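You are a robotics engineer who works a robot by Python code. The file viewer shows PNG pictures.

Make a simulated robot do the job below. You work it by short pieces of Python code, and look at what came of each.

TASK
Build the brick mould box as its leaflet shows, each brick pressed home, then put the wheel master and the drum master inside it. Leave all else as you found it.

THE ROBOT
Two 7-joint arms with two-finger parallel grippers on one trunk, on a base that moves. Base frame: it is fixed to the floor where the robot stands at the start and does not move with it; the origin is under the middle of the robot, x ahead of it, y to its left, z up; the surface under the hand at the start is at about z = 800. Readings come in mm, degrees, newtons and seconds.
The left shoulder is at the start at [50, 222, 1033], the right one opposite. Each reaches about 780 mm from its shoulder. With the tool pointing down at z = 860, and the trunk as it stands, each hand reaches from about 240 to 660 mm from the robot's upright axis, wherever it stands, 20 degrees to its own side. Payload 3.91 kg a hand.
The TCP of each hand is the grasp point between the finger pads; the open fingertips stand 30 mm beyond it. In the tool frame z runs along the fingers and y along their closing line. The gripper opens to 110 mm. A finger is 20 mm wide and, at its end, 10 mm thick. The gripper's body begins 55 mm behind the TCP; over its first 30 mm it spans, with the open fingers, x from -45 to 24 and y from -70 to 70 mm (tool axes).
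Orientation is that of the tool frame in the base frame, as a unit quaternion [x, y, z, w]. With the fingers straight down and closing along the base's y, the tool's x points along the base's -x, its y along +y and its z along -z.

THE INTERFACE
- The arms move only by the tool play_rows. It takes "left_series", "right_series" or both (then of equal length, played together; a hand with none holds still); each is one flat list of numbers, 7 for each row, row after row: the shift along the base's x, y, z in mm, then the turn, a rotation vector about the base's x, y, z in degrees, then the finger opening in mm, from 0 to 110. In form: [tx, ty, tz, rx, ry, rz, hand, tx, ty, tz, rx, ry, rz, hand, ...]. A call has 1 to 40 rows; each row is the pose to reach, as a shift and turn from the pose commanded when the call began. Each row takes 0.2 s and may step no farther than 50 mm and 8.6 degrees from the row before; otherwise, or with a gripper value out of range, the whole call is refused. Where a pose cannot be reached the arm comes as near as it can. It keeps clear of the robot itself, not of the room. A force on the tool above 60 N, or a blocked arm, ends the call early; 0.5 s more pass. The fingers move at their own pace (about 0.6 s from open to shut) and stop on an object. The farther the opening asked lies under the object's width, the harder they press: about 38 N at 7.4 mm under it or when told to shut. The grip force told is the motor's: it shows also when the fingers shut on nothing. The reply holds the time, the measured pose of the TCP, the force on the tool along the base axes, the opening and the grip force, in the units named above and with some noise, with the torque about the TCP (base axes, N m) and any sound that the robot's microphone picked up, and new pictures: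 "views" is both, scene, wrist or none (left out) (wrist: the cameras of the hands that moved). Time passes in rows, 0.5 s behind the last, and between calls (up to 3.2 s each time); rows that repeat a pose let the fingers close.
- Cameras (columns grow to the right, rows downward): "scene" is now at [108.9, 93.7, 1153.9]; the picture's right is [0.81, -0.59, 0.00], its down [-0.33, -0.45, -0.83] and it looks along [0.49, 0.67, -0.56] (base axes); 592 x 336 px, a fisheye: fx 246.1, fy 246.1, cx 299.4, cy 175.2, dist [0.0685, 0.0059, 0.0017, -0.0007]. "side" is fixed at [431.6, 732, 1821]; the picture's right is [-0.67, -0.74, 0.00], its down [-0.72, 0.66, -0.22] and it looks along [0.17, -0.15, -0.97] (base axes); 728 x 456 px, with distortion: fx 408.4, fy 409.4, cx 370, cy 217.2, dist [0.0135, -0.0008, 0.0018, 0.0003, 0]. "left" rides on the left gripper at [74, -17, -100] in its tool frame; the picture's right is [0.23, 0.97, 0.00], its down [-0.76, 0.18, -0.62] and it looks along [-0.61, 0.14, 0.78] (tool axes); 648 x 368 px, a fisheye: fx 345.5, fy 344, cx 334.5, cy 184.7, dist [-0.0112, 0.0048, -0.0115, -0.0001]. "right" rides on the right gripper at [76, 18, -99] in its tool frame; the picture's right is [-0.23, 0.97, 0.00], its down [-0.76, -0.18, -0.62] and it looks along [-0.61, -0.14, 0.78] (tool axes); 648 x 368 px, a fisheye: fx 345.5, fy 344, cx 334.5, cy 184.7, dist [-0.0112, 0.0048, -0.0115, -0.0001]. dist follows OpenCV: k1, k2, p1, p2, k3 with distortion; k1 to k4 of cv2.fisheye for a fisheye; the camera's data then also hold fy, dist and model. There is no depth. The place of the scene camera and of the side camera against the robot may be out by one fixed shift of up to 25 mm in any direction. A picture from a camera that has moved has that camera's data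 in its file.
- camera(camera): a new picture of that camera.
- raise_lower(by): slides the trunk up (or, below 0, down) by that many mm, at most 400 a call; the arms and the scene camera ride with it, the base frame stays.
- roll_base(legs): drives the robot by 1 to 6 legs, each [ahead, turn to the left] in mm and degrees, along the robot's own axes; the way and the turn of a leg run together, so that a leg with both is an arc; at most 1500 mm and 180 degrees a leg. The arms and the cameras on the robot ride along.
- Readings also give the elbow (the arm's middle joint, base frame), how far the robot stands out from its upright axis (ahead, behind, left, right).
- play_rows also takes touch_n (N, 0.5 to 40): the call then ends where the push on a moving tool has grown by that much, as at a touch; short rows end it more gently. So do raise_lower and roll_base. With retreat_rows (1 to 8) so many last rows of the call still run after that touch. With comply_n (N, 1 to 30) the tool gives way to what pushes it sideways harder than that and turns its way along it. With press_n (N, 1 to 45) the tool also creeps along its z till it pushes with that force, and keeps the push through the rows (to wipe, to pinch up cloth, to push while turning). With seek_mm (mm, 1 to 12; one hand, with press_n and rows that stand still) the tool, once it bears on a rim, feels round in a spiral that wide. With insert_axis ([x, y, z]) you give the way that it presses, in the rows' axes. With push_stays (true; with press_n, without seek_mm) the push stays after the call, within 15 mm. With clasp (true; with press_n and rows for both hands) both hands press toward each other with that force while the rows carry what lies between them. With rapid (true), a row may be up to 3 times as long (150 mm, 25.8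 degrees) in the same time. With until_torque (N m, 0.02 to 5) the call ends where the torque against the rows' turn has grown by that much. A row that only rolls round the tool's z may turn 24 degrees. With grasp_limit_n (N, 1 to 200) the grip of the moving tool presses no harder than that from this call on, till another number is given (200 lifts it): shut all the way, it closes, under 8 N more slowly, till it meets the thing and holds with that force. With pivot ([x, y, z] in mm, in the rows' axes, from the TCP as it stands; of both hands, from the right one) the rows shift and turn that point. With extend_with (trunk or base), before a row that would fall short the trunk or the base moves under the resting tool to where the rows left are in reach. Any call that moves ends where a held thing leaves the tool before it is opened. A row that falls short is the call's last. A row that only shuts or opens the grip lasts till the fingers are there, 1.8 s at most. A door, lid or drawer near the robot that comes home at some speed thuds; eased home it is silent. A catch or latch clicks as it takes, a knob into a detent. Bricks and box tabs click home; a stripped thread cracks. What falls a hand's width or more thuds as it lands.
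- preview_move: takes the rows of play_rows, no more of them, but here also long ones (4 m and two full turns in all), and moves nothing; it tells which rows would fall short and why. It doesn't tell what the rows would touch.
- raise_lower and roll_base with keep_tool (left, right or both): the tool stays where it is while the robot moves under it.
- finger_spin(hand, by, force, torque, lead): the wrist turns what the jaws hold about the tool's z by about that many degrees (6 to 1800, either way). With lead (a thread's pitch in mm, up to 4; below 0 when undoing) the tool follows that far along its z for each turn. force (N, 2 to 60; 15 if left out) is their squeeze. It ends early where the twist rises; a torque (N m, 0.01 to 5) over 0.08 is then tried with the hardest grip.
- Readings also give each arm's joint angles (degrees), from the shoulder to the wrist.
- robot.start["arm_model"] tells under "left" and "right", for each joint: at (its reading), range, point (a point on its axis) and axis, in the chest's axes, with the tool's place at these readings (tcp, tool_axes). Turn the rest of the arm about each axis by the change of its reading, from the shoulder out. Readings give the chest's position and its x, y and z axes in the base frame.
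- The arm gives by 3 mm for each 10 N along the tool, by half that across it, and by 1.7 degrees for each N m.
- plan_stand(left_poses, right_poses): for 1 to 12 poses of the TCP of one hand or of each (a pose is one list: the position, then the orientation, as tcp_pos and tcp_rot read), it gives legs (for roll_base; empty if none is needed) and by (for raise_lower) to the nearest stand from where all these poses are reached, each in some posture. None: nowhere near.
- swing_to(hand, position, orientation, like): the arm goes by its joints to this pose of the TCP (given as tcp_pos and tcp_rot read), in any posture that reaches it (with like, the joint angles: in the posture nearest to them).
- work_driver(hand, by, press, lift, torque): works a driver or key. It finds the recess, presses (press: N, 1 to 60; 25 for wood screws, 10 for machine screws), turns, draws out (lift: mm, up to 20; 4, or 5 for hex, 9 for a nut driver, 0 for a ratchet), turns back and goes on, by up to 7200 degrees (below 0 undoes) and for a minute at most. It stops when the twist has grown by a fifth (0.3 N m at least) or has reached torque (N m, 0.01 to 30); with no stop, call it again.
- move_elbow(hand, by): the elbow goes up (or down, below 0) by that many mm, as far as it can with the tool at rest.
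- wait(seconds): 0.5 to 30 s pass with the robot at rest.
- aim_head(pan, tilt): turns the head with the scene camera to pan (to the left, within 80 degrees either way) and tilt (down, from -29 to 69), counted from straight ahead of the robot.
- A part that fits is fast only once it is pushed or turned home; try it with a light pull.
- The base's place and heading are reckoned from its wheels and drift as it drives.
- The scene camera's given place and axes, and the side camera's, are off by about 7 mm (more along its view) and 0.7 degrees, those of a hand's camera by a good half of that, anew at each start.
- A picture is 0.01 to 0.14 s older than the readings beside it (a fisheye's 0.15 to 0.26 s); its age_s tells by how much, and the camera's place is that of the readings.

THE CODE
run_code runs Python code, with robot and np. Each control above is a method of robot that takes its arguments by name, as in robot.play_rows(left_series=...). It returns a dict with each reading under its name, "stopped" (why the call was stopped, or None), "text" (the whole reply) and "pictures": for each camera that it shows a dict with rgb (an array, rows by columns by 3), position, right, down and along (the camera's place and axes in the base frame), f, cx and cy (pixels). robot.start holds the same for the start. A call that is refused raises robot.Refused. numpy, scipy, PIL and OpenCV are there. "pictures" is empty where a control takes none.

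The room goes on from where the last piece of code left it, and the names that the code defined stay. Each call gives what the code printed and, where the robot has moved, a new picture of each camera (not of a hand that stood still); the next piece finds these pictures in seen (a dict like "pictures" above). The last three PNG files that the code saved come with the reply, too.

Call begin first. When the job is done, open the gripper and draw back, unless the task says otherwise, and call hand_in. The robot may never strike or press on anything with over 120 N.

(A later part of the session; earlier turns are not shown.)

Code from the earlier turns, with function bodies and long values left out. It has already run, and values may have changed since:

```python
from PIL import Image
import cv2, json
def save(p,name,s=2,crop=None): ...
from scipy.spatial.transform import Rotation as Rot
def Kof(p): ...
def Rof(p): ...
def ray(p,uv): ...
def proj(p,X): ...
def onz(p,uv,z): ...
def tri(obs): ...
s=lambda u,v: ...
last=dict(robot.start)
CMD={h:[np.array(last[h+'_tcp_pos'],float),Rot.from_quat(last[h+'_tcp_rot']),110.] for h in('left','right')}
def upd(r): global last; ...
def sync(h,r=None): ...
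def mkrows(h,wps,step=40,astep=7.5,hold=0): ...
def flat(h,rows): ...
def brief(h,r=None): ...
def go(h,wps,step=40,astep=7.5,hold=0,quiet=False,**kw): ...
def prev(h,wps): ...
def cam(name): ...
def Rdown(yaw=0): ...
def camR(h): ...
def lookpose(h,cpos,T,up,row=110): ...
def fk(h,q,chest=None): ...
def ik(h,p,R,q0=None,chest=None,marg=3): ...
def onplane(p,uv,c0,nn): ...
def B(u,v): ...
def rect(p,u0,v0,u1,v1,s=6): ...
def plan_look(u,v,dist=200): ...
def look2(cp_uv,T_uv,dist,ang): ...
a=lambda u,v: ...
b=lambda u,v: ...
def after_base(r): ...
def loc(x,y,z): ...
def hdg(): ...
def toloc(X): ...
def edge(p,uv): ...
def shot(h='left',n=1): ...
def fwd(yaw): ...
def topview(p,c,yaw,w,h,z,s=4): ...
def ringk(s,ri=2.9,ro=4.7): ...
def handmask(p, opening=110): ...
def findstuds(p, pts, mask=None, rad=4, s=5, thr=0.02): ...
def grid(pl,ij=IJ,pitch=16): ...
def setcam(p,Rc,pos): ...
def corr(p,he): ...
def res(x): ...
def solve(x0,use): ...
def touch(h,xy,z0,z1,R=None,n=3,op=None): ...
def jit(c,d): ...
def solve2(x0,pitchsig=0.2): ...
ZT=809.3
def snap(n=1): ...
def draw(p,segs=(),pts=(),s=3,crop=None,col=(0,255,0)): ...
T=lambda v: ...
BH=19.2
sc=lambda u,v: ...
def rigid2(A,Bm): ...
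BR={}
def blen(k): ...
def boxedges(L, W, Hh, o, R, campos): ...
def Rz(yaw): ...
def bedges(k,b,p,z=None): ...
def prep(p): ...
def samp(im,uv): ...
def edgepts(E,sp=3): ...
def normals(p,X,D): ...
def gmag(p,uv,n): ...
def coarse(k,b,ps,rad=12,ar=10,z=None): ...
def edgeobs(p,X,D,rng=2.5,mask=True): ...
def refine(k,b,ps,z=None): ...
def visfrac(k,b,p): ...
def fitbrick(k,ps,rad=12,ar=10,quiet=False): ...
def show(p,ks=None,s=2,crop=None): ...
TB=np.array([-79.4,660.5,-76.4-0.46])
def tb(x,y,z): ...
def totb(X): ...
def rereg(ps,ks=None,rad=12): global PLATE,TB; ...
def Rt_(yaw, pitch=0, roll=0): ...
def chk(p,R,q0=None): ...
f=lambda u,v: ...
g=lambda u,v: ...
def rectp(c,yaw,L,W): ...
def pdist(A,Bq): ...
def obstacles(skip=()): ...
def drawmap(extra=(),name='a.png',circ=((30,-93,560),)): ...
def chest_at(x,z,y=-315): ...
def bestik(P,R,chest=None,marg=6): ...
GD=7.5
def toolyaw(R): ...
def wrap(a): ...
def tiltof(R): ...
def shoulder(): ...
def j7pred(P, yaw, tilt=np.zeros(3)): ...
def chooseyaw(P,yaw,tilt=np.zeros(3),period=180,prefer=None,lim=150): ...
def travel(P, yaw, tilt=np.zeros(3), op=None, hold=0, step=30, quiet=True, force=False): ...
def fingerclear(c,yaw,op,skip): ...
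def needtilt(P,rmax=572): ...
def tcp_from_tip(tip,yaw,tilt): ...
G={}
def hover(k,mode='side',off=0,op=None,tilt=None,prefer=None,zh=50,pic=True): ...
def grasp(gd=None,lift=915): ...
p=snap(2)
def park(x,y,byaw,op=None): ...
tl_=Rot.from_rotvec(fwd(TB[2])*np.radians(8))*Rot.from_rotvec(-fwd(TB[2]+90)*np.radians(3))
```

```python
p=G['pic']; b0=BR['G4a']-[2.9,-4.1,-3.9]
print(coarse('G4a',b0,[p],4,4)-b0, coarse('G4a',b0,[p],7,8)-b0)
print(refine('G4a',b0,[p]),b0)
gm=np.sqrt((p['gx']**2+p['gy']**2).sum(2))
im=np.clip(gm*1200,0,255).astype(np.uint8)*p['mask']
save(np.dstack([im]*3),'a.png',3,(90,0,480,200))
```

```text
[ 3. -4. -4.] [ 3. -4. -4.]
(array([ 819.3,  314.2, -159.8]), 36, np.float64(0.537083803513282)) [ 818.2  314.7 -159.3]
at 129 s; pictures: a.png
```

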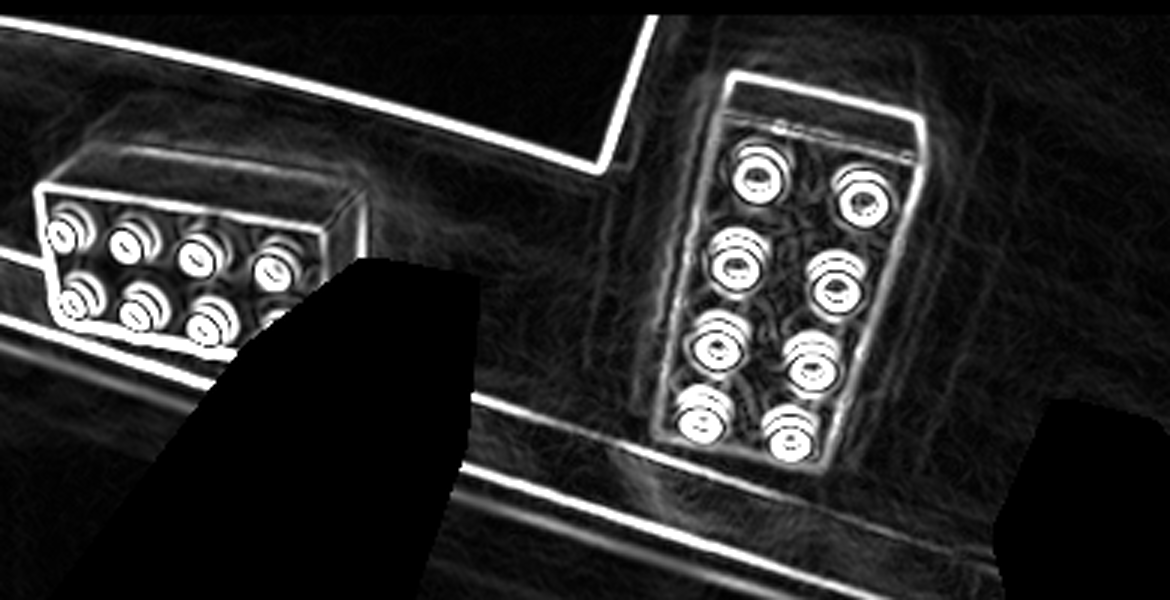

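```python
SH=4.5
def lstuds(n): return np.array([((i-(n-1)/2)*16,(j-.5)*16) for i in range(n) for j in range(2)])
def bstuds(k,b,z=None):
    Ls=lstuds(int(k[1])); return np.c_[Ls@Rz(b[2])[:2,:2].T+b[:2],np.full(len(Ls),(ZT if z is None else z)+BH+SH)]
def ringmap(p,c,half,z,s=4):
    xs=np.arange(c[0]-half,c[0]+half,1/s); ys=np.arange(c[1]-half,c[1]+half,1/s); U,V=np.meshgrid(xs,ys)
    uv=proj(p,np.c_[U.ravel(),V.ravel(),np.full(U.size,z)]).reshape(U.shape+(2,)).astype(np.float32)
    g=np.log(p['rgb'].astype(np.float32)@np.array([.3,.59,.11],np.float32)+8)
    im=cv2.remap(g,uv[...,0],uv[...,1],cv2.INTER_CUBIC,borderMode=cv2.BORDER_REPLICATE)
    ok=cv2.remap(prep(p)['mask'],uv[...,0],uv[...,1],cv2.INTER_NEAREST)
    Rr=cv2.filter2D(im,-1,ringk(s))*ok
    return lambda X:samp(Rr,(X[...,:2]-[xs[0],ys[0]])*s)[...,0]
def fitstuds(k,p,rad=5,ar=8,z=None,b=None,quiet=False):
    b=BR[k] if b is None else b; zz=(ZT if z is None else z)
    f=ringmap(p,b,blen(k)/2+rad+16,zz+BH+SH); best=(-9,)
    dx=np.array([(i,j,0) for i in np.arange(-rad,rad+.1,.5) for j in np.arange(-rad,rad+.1,.5)])
    for da in np.arange(-ar,ar+.1,1):
        v=f(bstuds(k,b+[0,0,da],zz)[None]+dx[:,None]); v=(np.sign(v)*np.sqrt(abs(v))).sum(1); i=v.argmax()
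        if v[i]>best[0]: best=(v[i],b+[dx[i,0],dx[i,1],da])
    nb=best[1]; X=bstuds(k,nb,zz); o=findstuds(p,X,p['mask'],rad=2,thr=0.015)
    e=[]
    if len(o)>=4:
        Ls=lstuds(int(k[1]))[[t[0] for t in o]]; Y=np.array([t[2][:2] for t in o])
        M,t,th=rigid2(Ls,Y); e=np.linalg.norm(Ls@M.T+t-Y,axis=1); nb=np.r_[t,nb[2]+wrap(th-nb[2])]
        sc_=np.linalg.norm(Y-Y.mean(0))/np.linalg.norm(Ls-Ls.mean(0))
        if not quiet: print(k,'studs',len(o),'moved',nb-b,'rms',np.sqrt(np.mean(e**2)).round(2),'scale',round(sc_,3),'resp',np.mean([t[3] for t in o]).round(2))
    else: print(k,'few studs',len(o),nb-b)
    return nb
BR['G4a']=fitstuds('G4a',p,b=b0); BR['W4a']=fitstuds('W4a',p)
print(totb([*BR['W4a'][:2],0]),BR['W4a'][2]-TB[2])
print('rim',totb(onz(p,[(130,107),(240,139),(400,200)],828)),totb(onz(p,[(130,118),(240,155),(400,213)],828)),'foot',totb(onz(p,[(291,56)],812)))
_fb=fitbrick
def fitbrick(k,ps,rad=5,ar=8,quiet=False):
    BR[k]=fitstuds(k,ps[0],rad+1,ar+2); return BR[k]
Image.fromarray(show(p,None,2,(0,0,648,290))).save('a.png')
```

```text
G4a studs 8 moved [ 0.4 -2.4  1.8] rms 0.36 scale 0.982 resp 0.37
W4a studs 7 moved [-0.  -1.3 -0.7] rms 0.4 scale 0.978 resp 0.3
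[[648.6 507.5   0. ]] 187.1909268760152
rim [[662.3 523.4 828. ]
 [590.1 520.3 828. ]
 [488.9 525.5 828. ]] [[662.8 532.2 828. ]
 [588.1 532.4 828. ]
 [483.  536.4 828. ]] foot [[577.8 469.6 812. ]]
at 129 s; pictures: a.png
```

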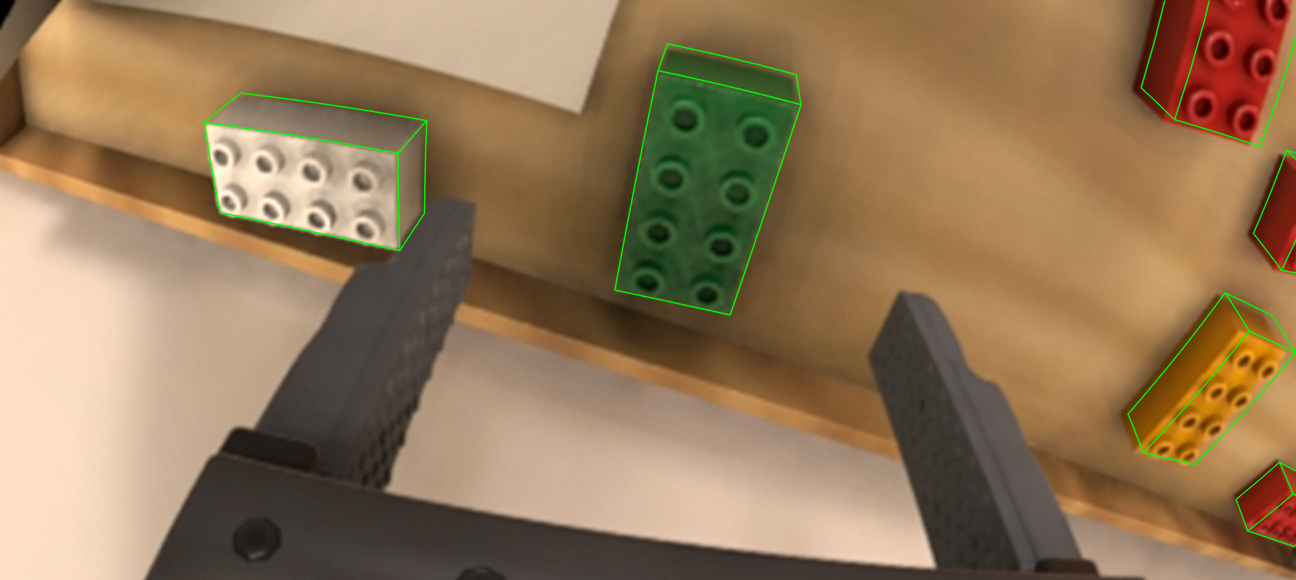

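```python
grasp(lift=905)
travel(tb(450,400,915),toolyaw(CMD['left'][1])+20,tilt=Rz(20)@G['tilt'])
P=tb(72,283,915); print(chooseyaw(P,TB[2]+0))
park(74,283,0)
```

```text
left t 132.2 pos [810.8, 313.7, 847.6] rot err [-0.2 -0.3 -0.1] F [-0.3, 0.5, 0.0] T [-0.02, -0.02, 0.02] open 31.0 38.3 stop None
left t 133.9 pos [811.3, 311.4, 907.8] rot err [-0.1 -0.3 -0.1] F [-0.7, -0.2, -0.2] T [-0.02, -0.01, 0.01] open 31.0 38.2 stop None
(np.float64(103.18252294604702), np.float64(-129.1621395777555), np.float64(0.0016385590699728408))
park G4a yaw -180 j7 -129 body (np.float64(17.0), 'rimL') fingers [(np.float64(9.8), 'G6'), (np.float64(13.3), 'B4c')]
left t 142.1 pos [526.0, 721.0, 847.8] rot err [0. 0. 0.] F [-0.8, 0.3, 0.2] T [0.01, -0.03, 0.01] open 30.9 37.7 stop stopped in row 10 (left hand): the force on the tool changed by as much as was asked; the commanded pose now lies on the row's line, as far along as the tool got
G4a studs 8 moved [1.1 1.4 0.2] rms 0.22 scale 0.989 resp 0.38
[33.6, 146.4, -138.1, 83.7, -7.4, 42.2, -123.8] [[ 250.6   81.5 1260.1]]
at 144 s; pictures: scene, left, side, b.png
```

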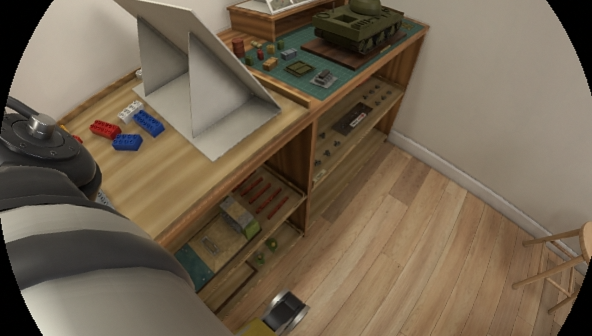

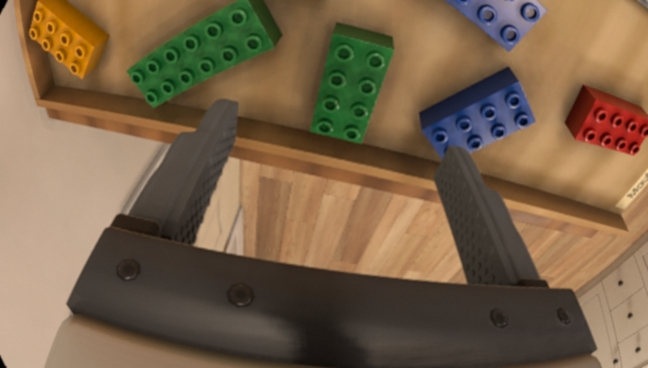

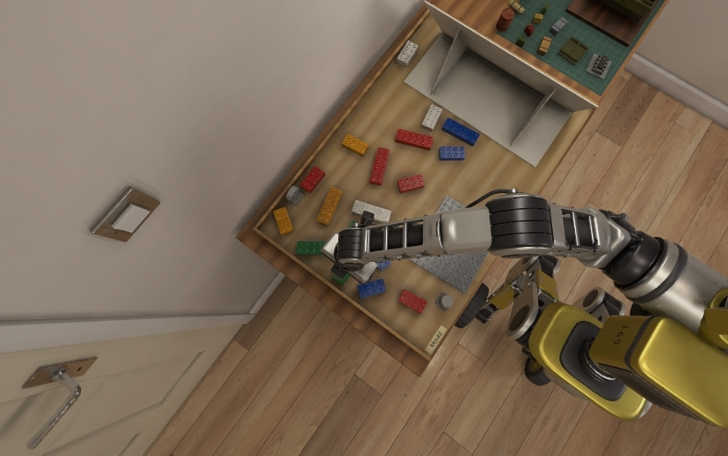

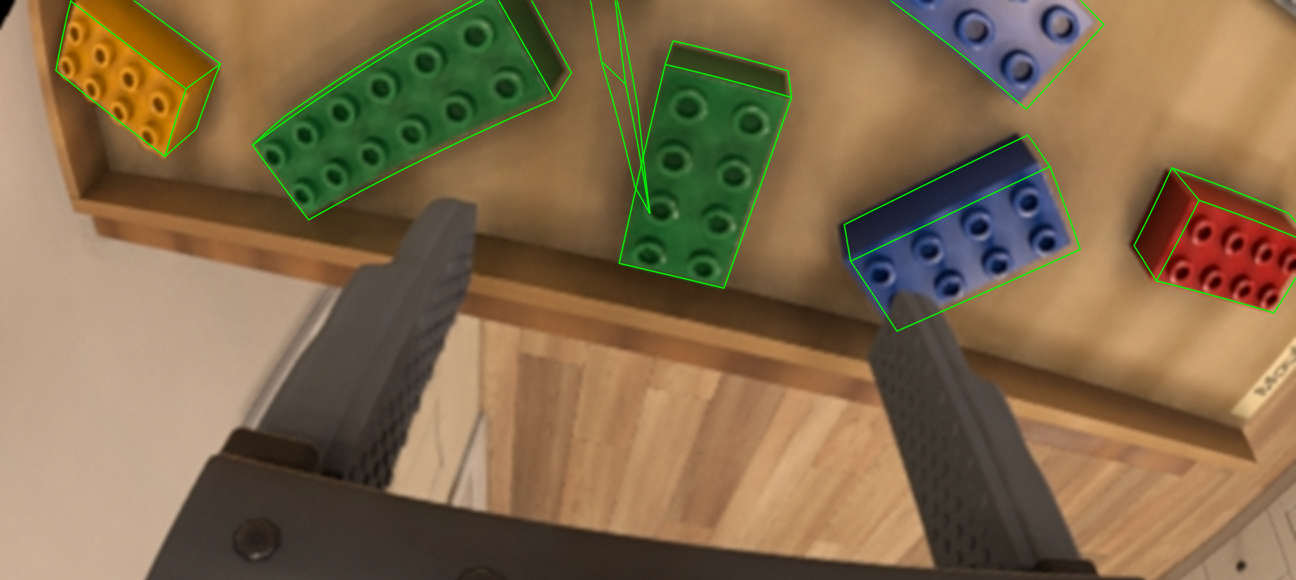

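```python
_show=show
def show(p,ks=None,s=2,crop=None):
    ks=[k for k in (ks or BR) if (np.array([*BR[k][:2],ZT])-p['position'])@p['along']/np.linalg.norm(np.array([*BR[k][:2],ZT])-p['position'])>0.45]
    return _show(p,ks,s,crop)
travel(tb(250,380,915),toolyaw(CMD['left'][1]))
hover('Y4a')
grasp()
park(240,224,5)
```

```text
Y4a yaw -80 j7 5 tilt 0.0 clear [(np.float64(55.4), 'R6b'), (np.float64(46.3), 'R6b')]
Y4a studs 8 moved [ 2.8  0.1 -0.7] rms 0.28 scale 0.986 resp 0.34
left t 153.5 pos [762.1, 501.2, 848.6] rot err [ 0.2 -0.3  0. ] F [-0.4, 0.1, -0.2] T [0.04, -0.01, -0.01] open 30.4 38.2 stop None
left t 155.2 pos [763.5, 501.8, 914.4] rot err [ 0.2 -0.2  0. ] F [0.7, -0.1, -0.2] T [0.0, -0.01, 0.02] open 30.4 38.1 stop None
park Y4a yaw 5 j7 41 body (np.float64(29.0), 'W6') fingers [(np.float64(67.0), 'W6'), (np.float64(12.0), 'W6')]
left t 161.8 pos [504.4, 551.0, 849.0] rot err [0. 0. 0.] F [0.9, 0.6, 0.7] T [0.01, 0.03, 0.0] open 30.4 38.2 stop stopped in row 10 (left hand): the force on the tool changed by as much as was asked; the commanded pose now lies on the row's line, as far along as the tool got
Y4a studs 8 moved [-0.2 -0.8 -0.1] rms 0.08 scale 1.0 resp 0.26
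[-16.2, 138.2, -121.7, 113.9, 49.3, 48.8, 28.3] [[ 445.3  116.9 1275. ]]
at 164 s; pictures: scene, left, side, a.png, b.png
```

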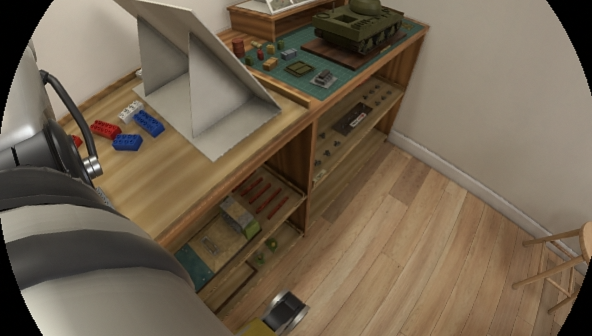

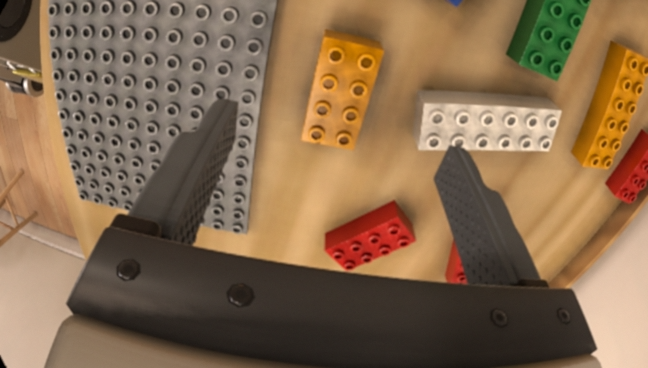

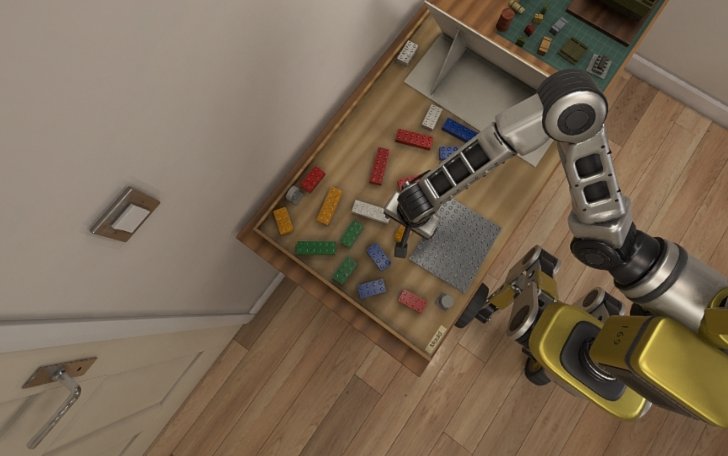

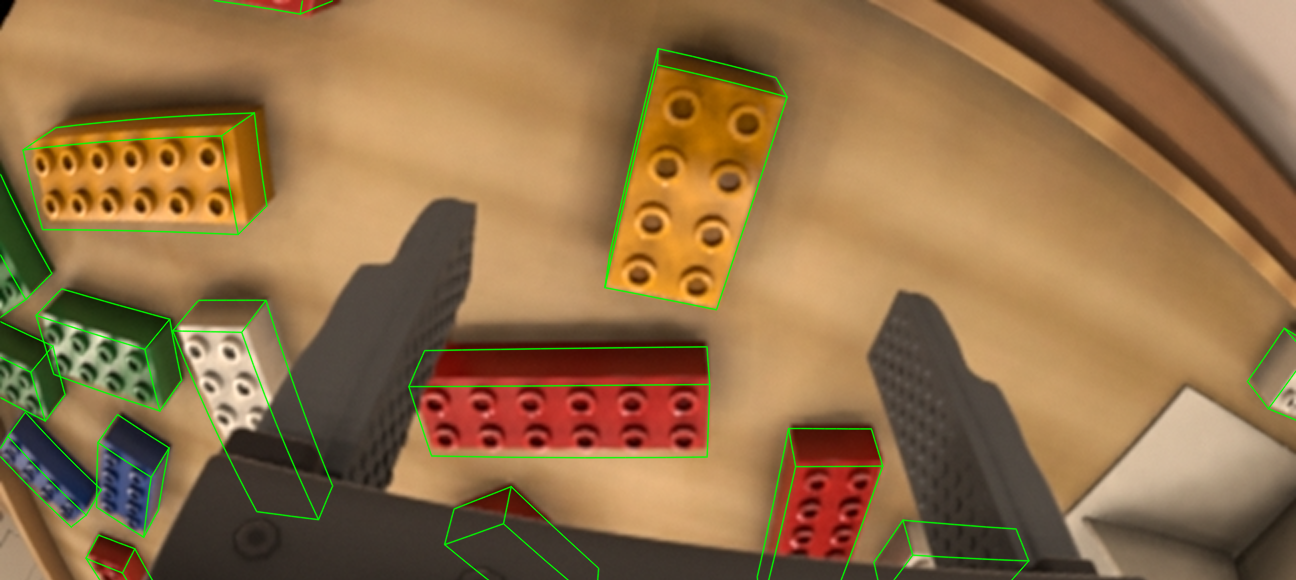

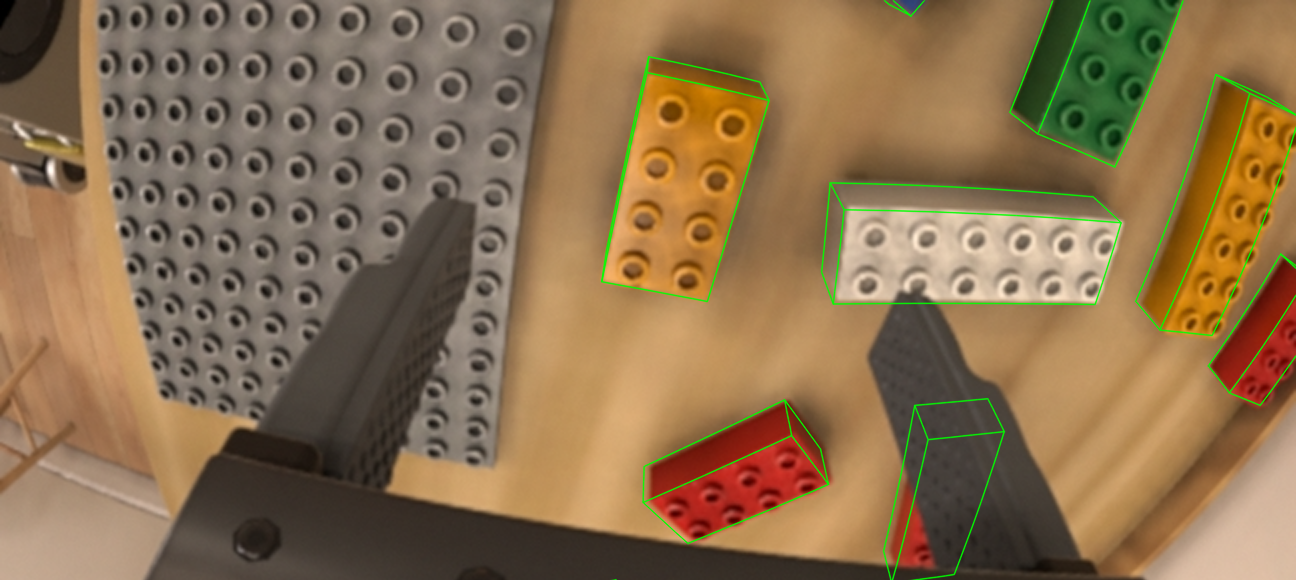

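```python
HANDPTS=[([74,-17,-100],32),([0,0,-191],52),([0,0,-140],48)]+[([x_,y_,z_],3) for x_ in(-45,24) for y_ in(-70,70) for z_ in(-55,-85)]+[([x_,y_,-120],3) for x_ in(-45,24) for y_ in(-55,55)]
def boarddist(X):
    x_,y_,z_=X; a=np.array([770,812.]); b=np.array([608,1083.]); t=np.clip((np.array([x_,z_])-a)@(b-a)/((b-a)@(b-a)),0,1)
    d=np.linalg.norm(a+t*(b-a)-[x_,z_]); d=np.hypot(d,max(0,y_-476,50-y_))
    for gy in(135,387):
        a=np.array([586,812.]); b=np.array([668,985.]); n=np.array([-(b-a)[1],(b-a)[0]])/np.linalg.norm(b-a)
        d=min(d,np.hypot(max(0,(np.array([x_,z_])-a)@n),y_-gy))
    return d
def room(P,R):
    w=[];b=[]
    for v,r_ in HANDPTS:
        X=totb(P+R.apply(v))[0]; w.append(562-X[1]-r_); b.append(boarddist(X)-r_)
    return round(min(w)),round(min(b))
_travel=travel
def travel(P,yaw,tilt=np.zeros(3),**kw):
    y0=toolyaw(CMD['left'][1]); p0=CMD['left'][0]; t0=tiltof(CMD['left'][1])
    m=np.min([room(p0+(P-p0)*t,Rot.from_rotvec(t0+(tilt-t0)*t)*Rdown(y0+(yaw-y0)*t)) for t in np.linspace(0.05,1,20)],0)
    if min(m)<8: raise Exception('room %s'%m)
    return _travel(P,yaw,tilt,**kw)
print(robot.move_elbow(hand='left',by=-100)['left_elbow']); upd(robot.wait(seconds=.5)); print(totb(last['left_elbow']),last['left_joint angles'],last['left_tcp_pos'],CMD['left'][0])
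```

```text
[506.4, 273.3, 1176.3]
[[ 509.9  160.  1180.5]] [-49.5, 126.0, -114.1, 113.9, 72.9, 71.7, 14.0] [505.0, 551.2, 906.0] [504.4 551.  905. ]
at 166 s; pictures: scene, side
```

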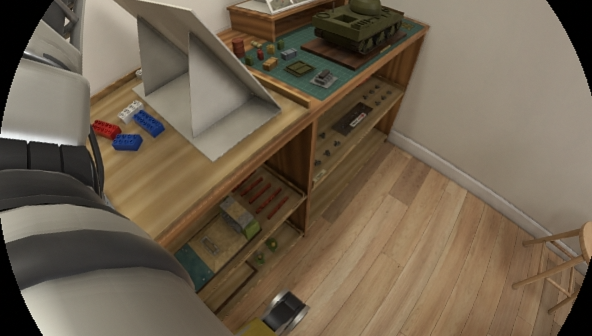

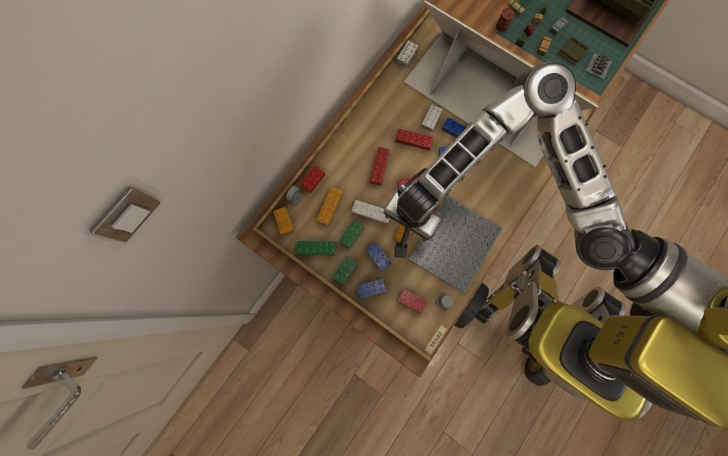

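```python
r=upd(robot.move_elbow(hand='left',by=150)); print(totb(last['left_elbow']),last['left_joint angles'])
travel(tb(300,300,960),toolyaw(CMD['left'][1])-90)
print(totb(last['left_elbow']),last['left_joint angles'])
travel(tb(400,300,980),toolyaw(CMD['left'][1])-60)
print(totb(last['left_elbow']),last['left_joint angles'])
P,R=CMD['left'][:2]
qq,e=ik('left',P,R,[40,125,-70,100,-70,65,-80]); print(qq,e,totb(fk('left',qq)[2][3]))
```

```text
[[ 394.2   93.  1303.3]] [-2.3, 144.9, -121.7, 113.9, 31.0, 40.3, 42.6]
[[ 425.2   88.5 1302.9]] [-9.5, 145.7, -109.8, 98.2, 24.8, 54.8, -27.9]
[[ 596.3   85.2 1197. ]] [-58.0, 147.1, -105.4, 100.5, 64.4, 82.1, -100.9]
[ 60.7 144.  -72.4 100.2 -67.1  85.4  -6.8] 0.005458177577916369 [[ 197.1   95.2 1185.1]]
at 173 s; pictures: scene, left, side
```

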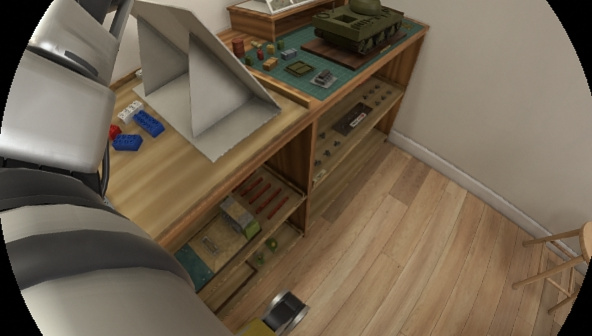

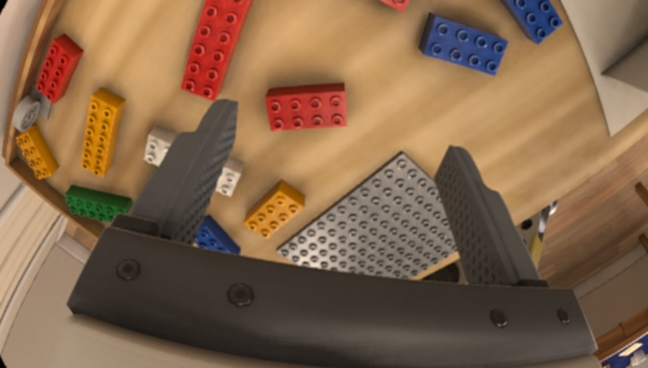

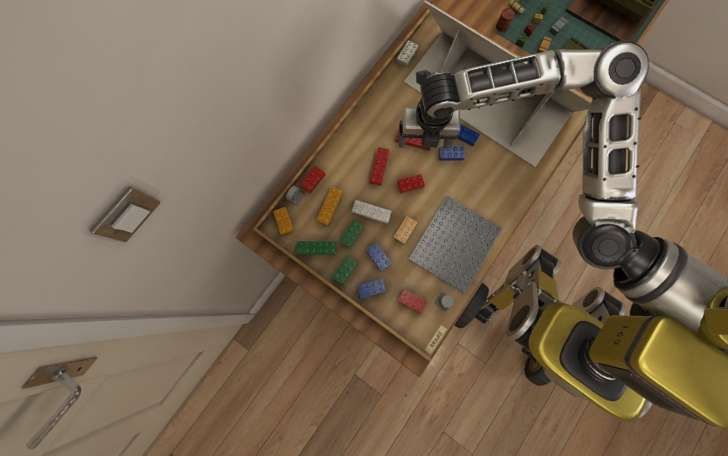

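```python
travel(tb(280,300,980),toolyaw(CMD['left'][1]))
print(totb(last['left_elbow']),last['left_joint angles'])
after_base(robot.raise_lower(by=130))
travel(tb(330,330,1010),toolyaw(CMD['left'][1]))
print(totb(last['left_elbow']),last['left_joint angles'])
P,R=CMD['left'][:2]
qq,e=ik('left',P,R,[45,125,-70,100,-70,65,-30]); print(qq,e,totb(fk('left',qq)[2][3]))
q0=np.array(last['left_joint angles'])
for t in np.linspace(0,1,9):
    Pq,Rq,pts=fk('left',q0+(qq-q0)*t); print(totb(Pq)[0],totb(pts[3])[0],room(Pq,Rq))
```

```text
[[ 516.9  136.6 1212.1]] [-43.9, 132.6, -119.0, 96.5, 61.5, 79.4, -114.6]
None 176.6 [3.7, 319.9, -76.0] [293.0, 293.0, 696.0, 609.0] [5.5, 322.1, 1199.9] [588.3, 527.3, 1108.0] [-526.4, 133.8, 1218.3]
d -322 l 312 heading off parallel 1.9
[[ 518.2  151.8 1318.6]] [-47.6, 129.4, -97.9, 93.4, 63.1, 64.3, -105.0]
[ 54.2 142.9 -96.8  94.2 -60.5  61.3 -23.4] 0.0022794313518915803 [[ 211.   101.2 1329.6]]
[ 331.2  331.6 1010.6] [ 521.1  150.9 1319. ] (141, 196)
[ 349.1  304.5 1008.9] [ 495.9  145.5 1349.6] (153, 183)
[ 359.3  284.1 1012.9] [ 463.1  139.8 1374.6] (164, 173)
[ 361.8  271.7 1018.6] [ 424.1  133.8 1392. ] (172, 168)
[ 358.3  267.9 1022.7] [ 380.8  127.7 1400.2] (175, 168)
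[ 351.2  272.9 1023.8] [ 335.3  121.3 1398.3] (175, 171)
[ 343.   285.8 1021.3] [ 290.1  114.7 1385.8] (168, 178)
[ 335.6  305.5 1016.3] [ 247.8  108.  1362.6] (158, 186)
[ 330.  330. 1010.] [ 211.   101.2 1329.6] (143, 197)
at 178 s; pictures: scene, right, left, side
```

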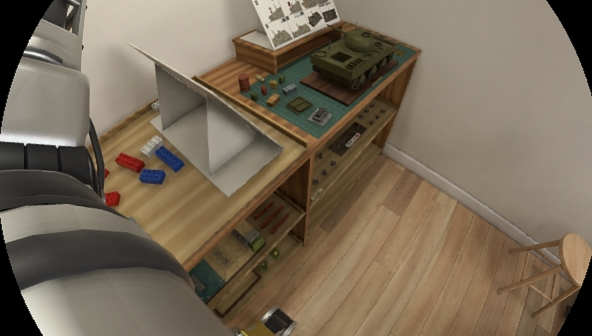

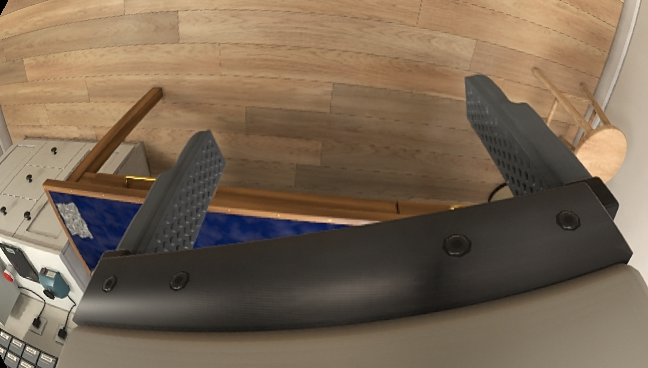

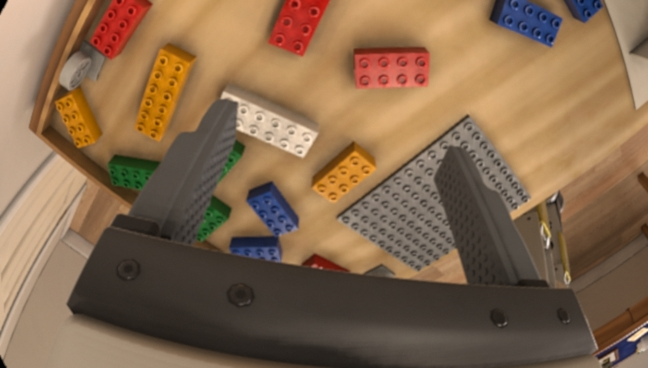

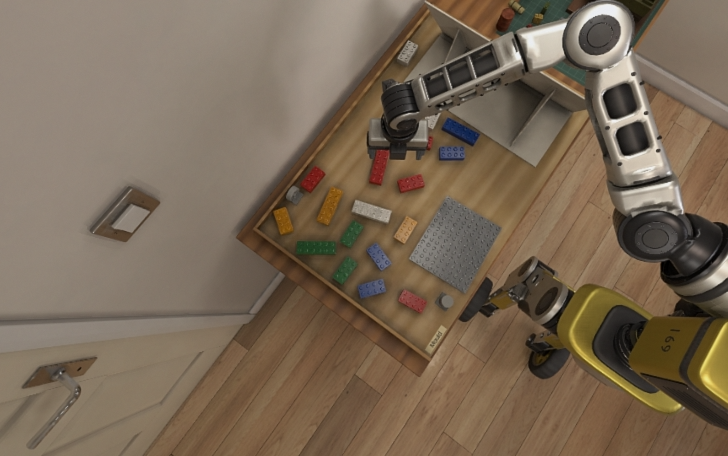

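```python
r=upd(robot.swing_to(hand='left',position=[float(v) for v in P],orientation=[float(v) for v in R.as_quat()],like=[float(v) for v in qq]))
print(r['stopped'],totb(last['left_elbow']),last['left_joint angles'],last['left_tcp_pos'],P)
assert totb(last['left_elbow'])[0,0]<330
hover('R6a',prefer=TB[2]+110)
print(totb(last['left_elbow']),last['left_joint angles'])
grasp()
park(437,158,92)
```

```text
None [[ 216.6  104.1 1336.5]] [51.6, 142.6, -96.9, 94.1, -57.9, 59.9, -24.7] [629.7, 487.0, 1010.2] [ 629.7  487.3 1010. ]
R6a yaw 111 j7 -113 tilt 0.0 clear [(np.float64(9.2), 'W4b'), (np.float64(42.7), 'R6b')]
R6a studs 12 moved [ 2.  -0.8  1. ] rms 0.36 scale 0.988 resp 0.29
[[ 279.1  178.8 1243.2]] [67.6, 118.4, -105.5, 85.7, -74.4, 56.3, -108.8]
left t 189.1 pos [673.5, 369.8, 847.6] rot err [ 0.1 -0.1 -0.2] F [-0.2, 0.9, 1.5] T [-0.04, 0.09, 0.02] open 30.3 38.2 stop None
left t 190.7 pos [670.7, 370.7, 915.0] rot err [-0.  -0.  -0.3] F [0.3, -0.3, 0.0] T [0.0, 0.0, 0.02] open 30.3 37.9 stop None
park R6a yaw 92 j7 -91 body (np.float64(29.2), 'B4a') fingers [(np.float64(38.6), 'B4a'), (np.float64(82.1), 'B4a')]
left t 195.9 pos [487.3, 342.7, 848.4] rot err [0. 0. 0.] F [-0.3, -0.3, -0.7] T [-0.02, -0.03, 0.0] open 30.3 37.9 stop stopped in row 10 (left hand): the force on the tool changed by as much as was asked; the commanded pose now lies on the row's line, as far along as the tool got
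R6a studs 12 moved [ 2.5 -1.2  0.1] rms 0.24 scale 0.992 resp 0.3
[58.4, 133.3, -105.8, 132.1, -100.6, 46.7, -88.7] [[ 227.3  134.  1296.4]]
at 198 s; pictures: scene, left, side, a.png, b.png
```

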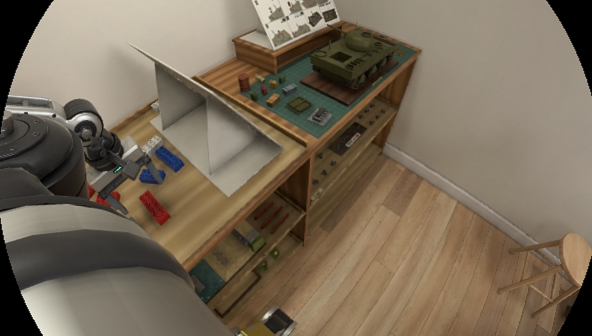

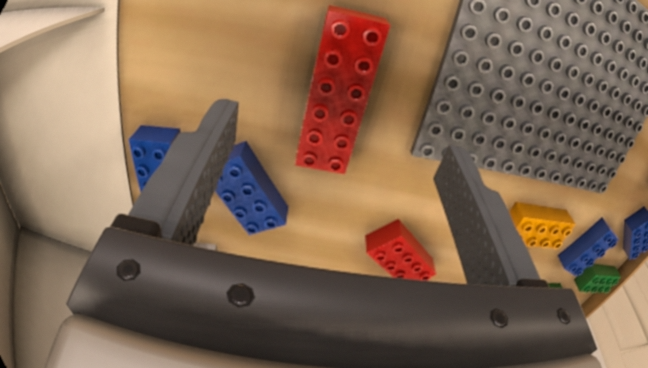

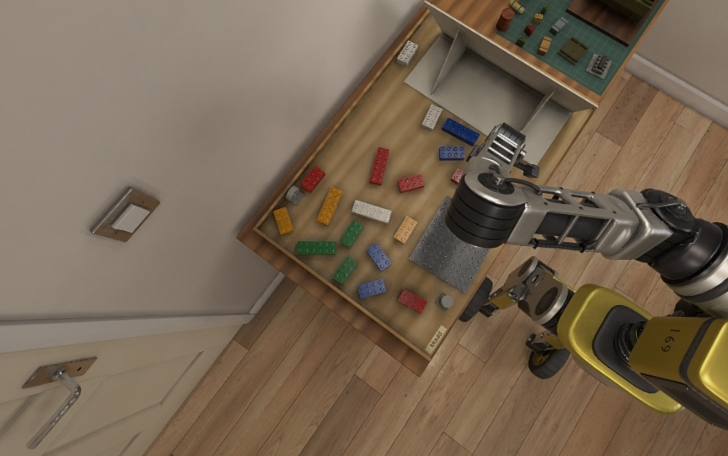

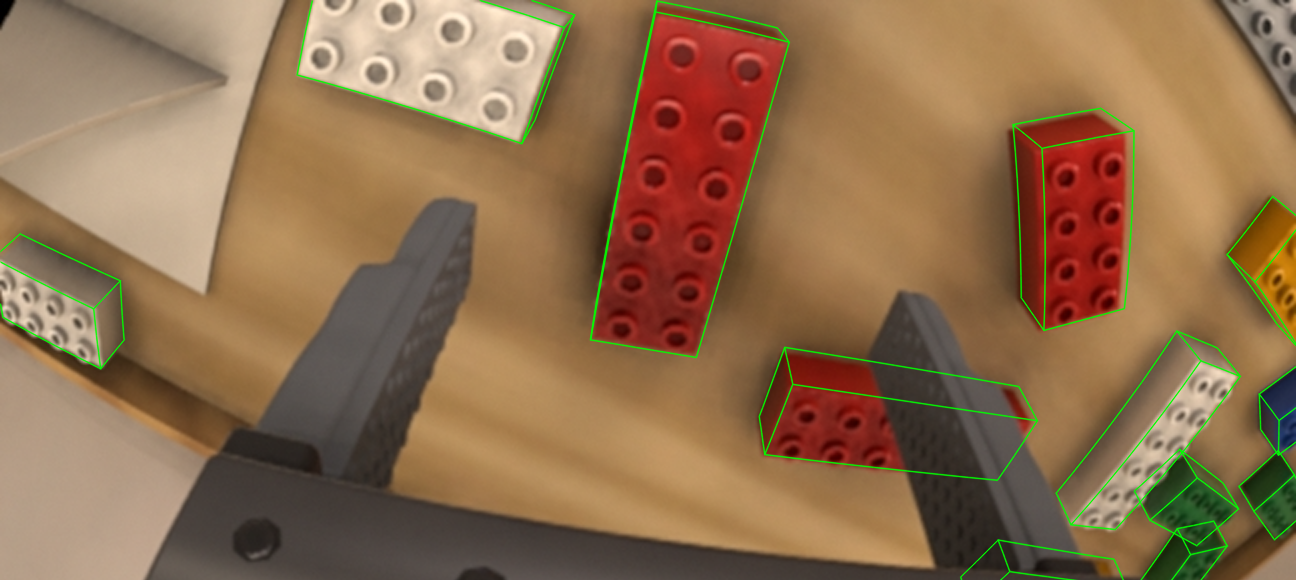

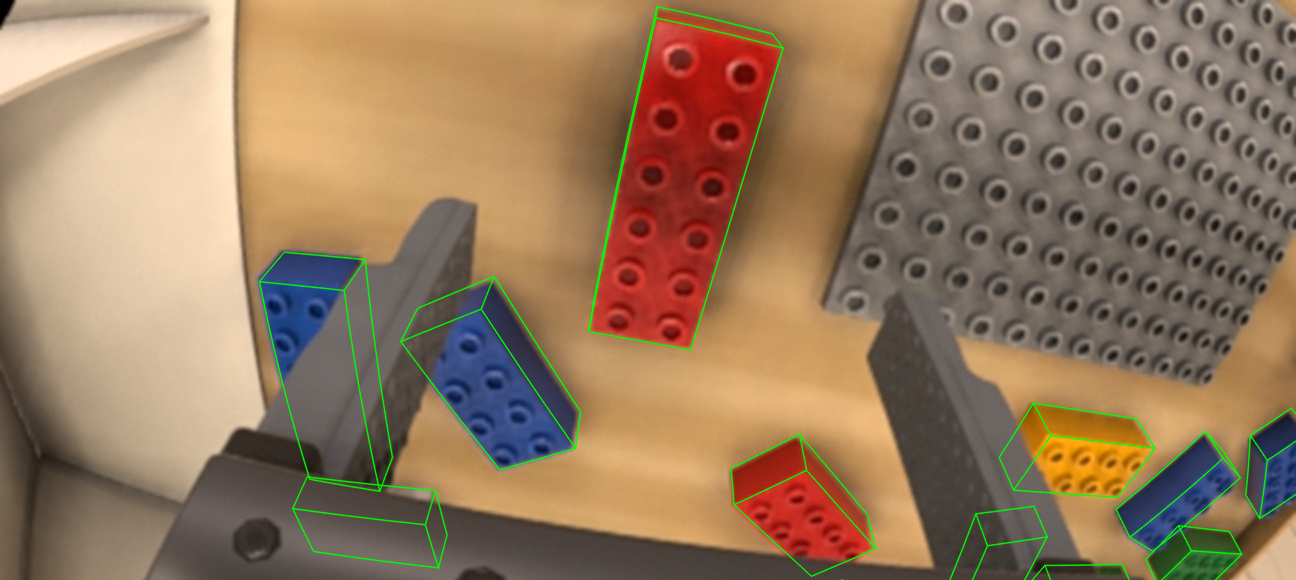

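```python
lean=(-fwd(TB[2]+90)*np.radians(3))
for off in(-15,0,15): print(off,fingerclear(BR['B6'][:2]+fwd(BR['B6'][2])[:2]*off,BR['B6'][2],44,['B6']))
sg=1 if fwd(BR['B6'][2])@fwd(TB[2]+90)>0 else -1
hover('B6',prefer=TB[2]+96,tilt=lean,off=6*sg,op=44)
grasp()
park(508,145,92)
```

```text
-15 [(np.float64(18.7), 'B4a'), (np.float64(44.9), 'W4b')]
0 [(np.float64(11.0), 'B4a'), (np.float64(58.3), 'B4a')]
15 [(np.float64(3.4), 'B4a'), (np.float64(55.7), 'B4a')]
B6 yaw 96 j7 -99 tilt 3.0 clear [(np.float64(53.9), 'W4b'), (np.float64(14.1), 'B4a')]
B6 studs 11 moved [-1.4 -1.5 -0.2] rms 0.38 scale 0.988 resp 0.24
left t 204.5 pos [614.6, 265.6, 846.7] rot err [ 0.2 -0.1  0.1] F [0.6, 0.5, 0.0] T [-0.04, -0.04, 0.0] open 30.7 38.1 stop None
left t 206.3 pos [613.4, 265.0, 913.8] rot err [ 0.2 -0.1  0.1] F [0.4, -0.8, -0.3] T [-0.02, 0.01, 0.02] open 30.7 37.9 stop None
park B6 yaw 92 j7 -77 body (np.float64(16.1), 'B4a') fingers [(np.float64(63.1), 'B4a'), (np.float64(19.7), 'R6a')]
left t 210.9 pos [493.9, 277.1, 848.0] rot err [0. 0. 0.] F [0.2, -0.2, 0.7] T [0.05, 0.02, 0.02] open 30.7 38.1 stop stopped in row 10 (left hand): the force on the tool changed by as much as was asked; the commanded pose now lies on the row's line, as far along as the tool got
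B6 studs 12 moved [-0.2  1.9  0.1] rms 0.37 scale 0.99 resp 0.27
[57.9, 122.9, -98.1, 130.2, -100.8, 49.0, -78.5] [[ 268.8  170.2 1274.8]]
at 213 s; pictures: scene, left, side, a.png, b.png
```

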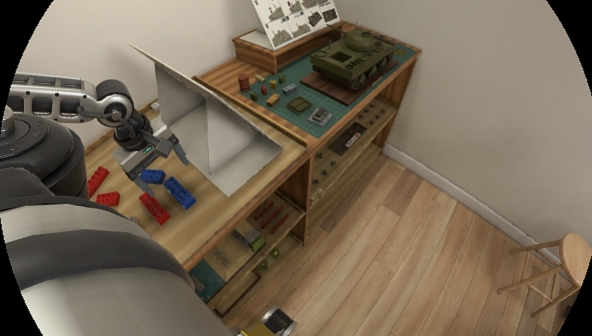

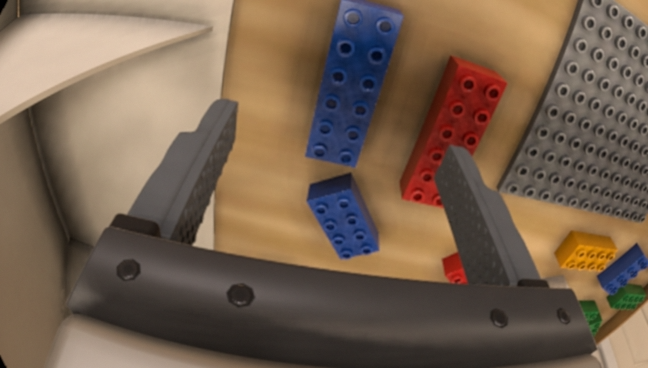

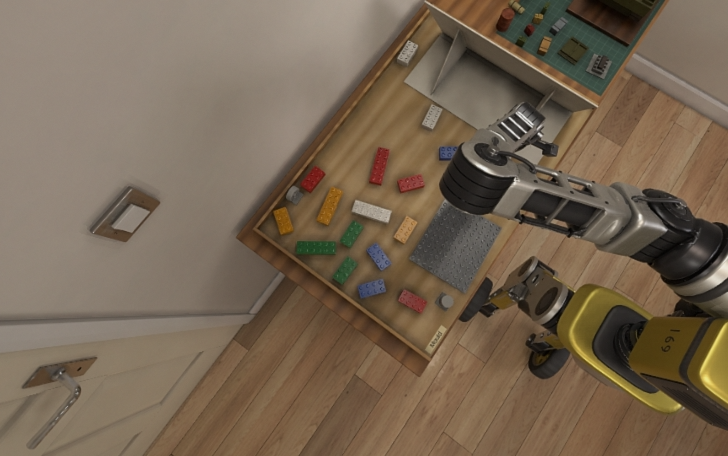

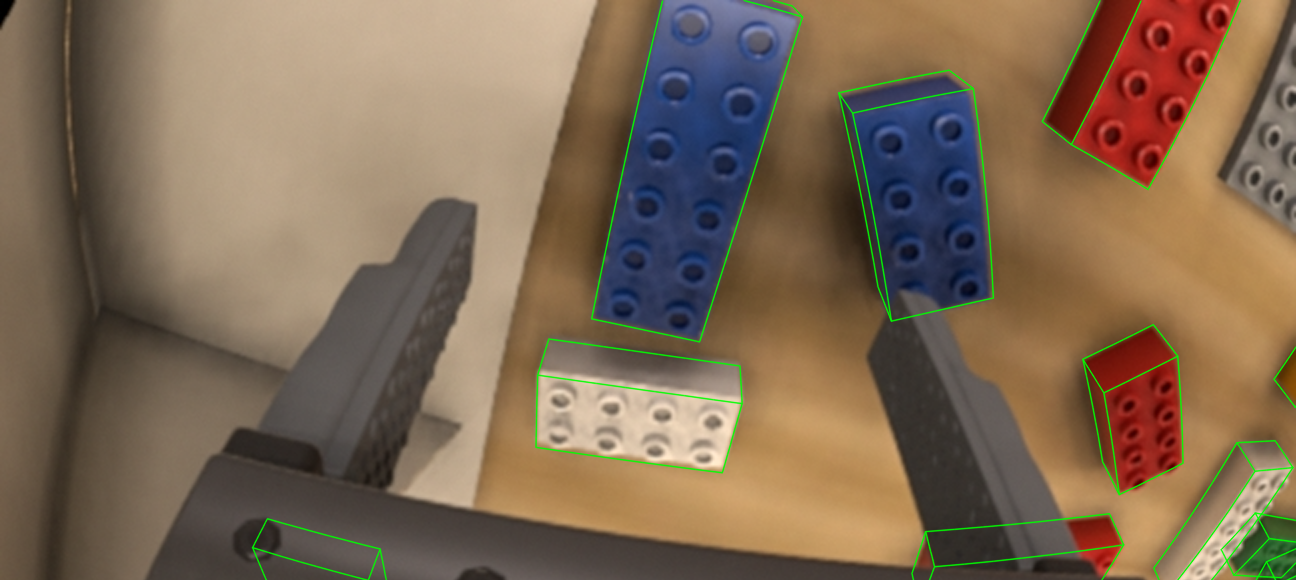

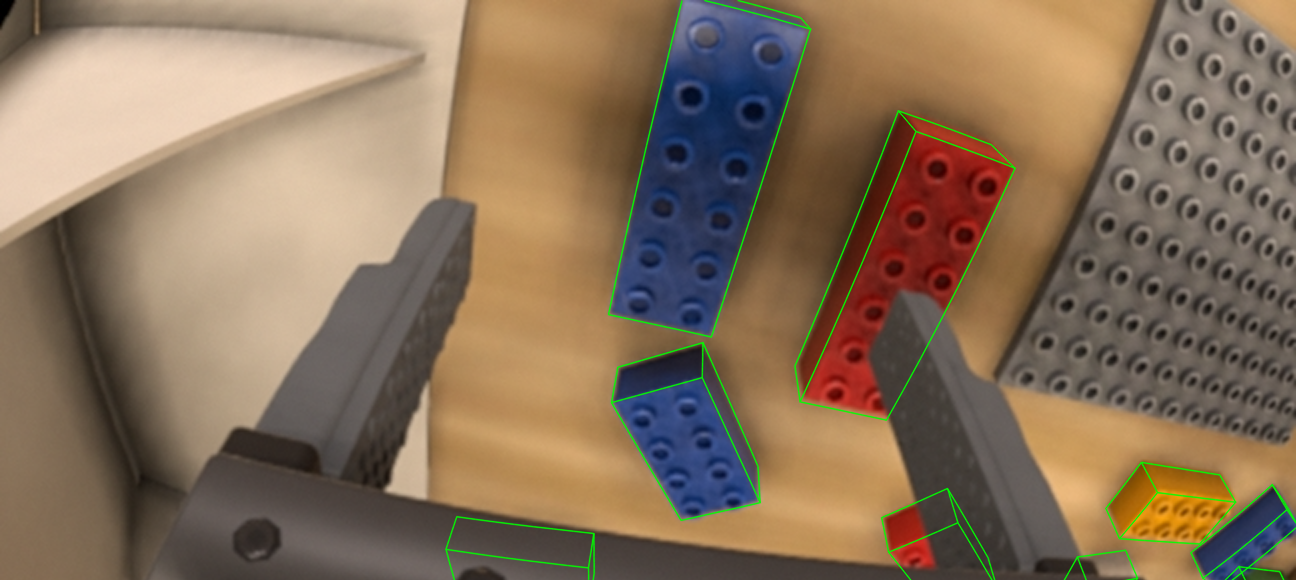

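```python
hover('W4b',mode='end',prefer=TB[2]+101,op=78)
grasp()
park(333,222,3,op=74)
```

```text
W4b yaw 101 j7 -111 tilt 0.0 clear [(np.float64(115.6), 'B4a'), (np.float64(44.1), 'B4a')]
W4b studs 8 moved [-0.7 -1.6  0. ] rms 0.16 scale 0.992 resp 0.25
left t 219.9 pos [688.2, 295.1, 847.7] rot err [ 0.6 -0.2  0. ] F [-0.3, -0.2, 0.7] T [0.0, 0.03, 0.01] open 62.6 37.6 stop None
left t 221.5 pos [688.5, 293.5, 915.2] rot err [ 0.6 -0.2  0. ] F [-0.3, 0.4, -0.7] T [-0.01, -0.01, -0.02] open 62.6 37.9 stop None
park W4b yaw 93 j7 -125 body (np.float64(9.8), 'R4a') fingers [(np.float64(15.8), 'R4a'), (np.float64(11.5), 'Y4a')]
left t 227.1 pos [526.0, 459.1, 846.5] rot err [0. 0. 0.] F [-0.7, 0.7, 1.2] T [0.01, 0.02, -0.01] open 62.6 38.0 stop stopped in row 10 (left hand): the force on the tool changed by as much as was asked; the commanded pose now lies on the row's line, as far along as the tool got
W4b studs 8 moved [ 0.6 -1.4  0.2] rms 0.08 scale 0.998 resp 0.23
[47.1, 140.0, -113.9, 117.6, -74.8, 31.0, -126.3] [[ 232.2  114.5 1336.8]]
at 230 s; pictures: scene, left, side, a.png, b.png
```

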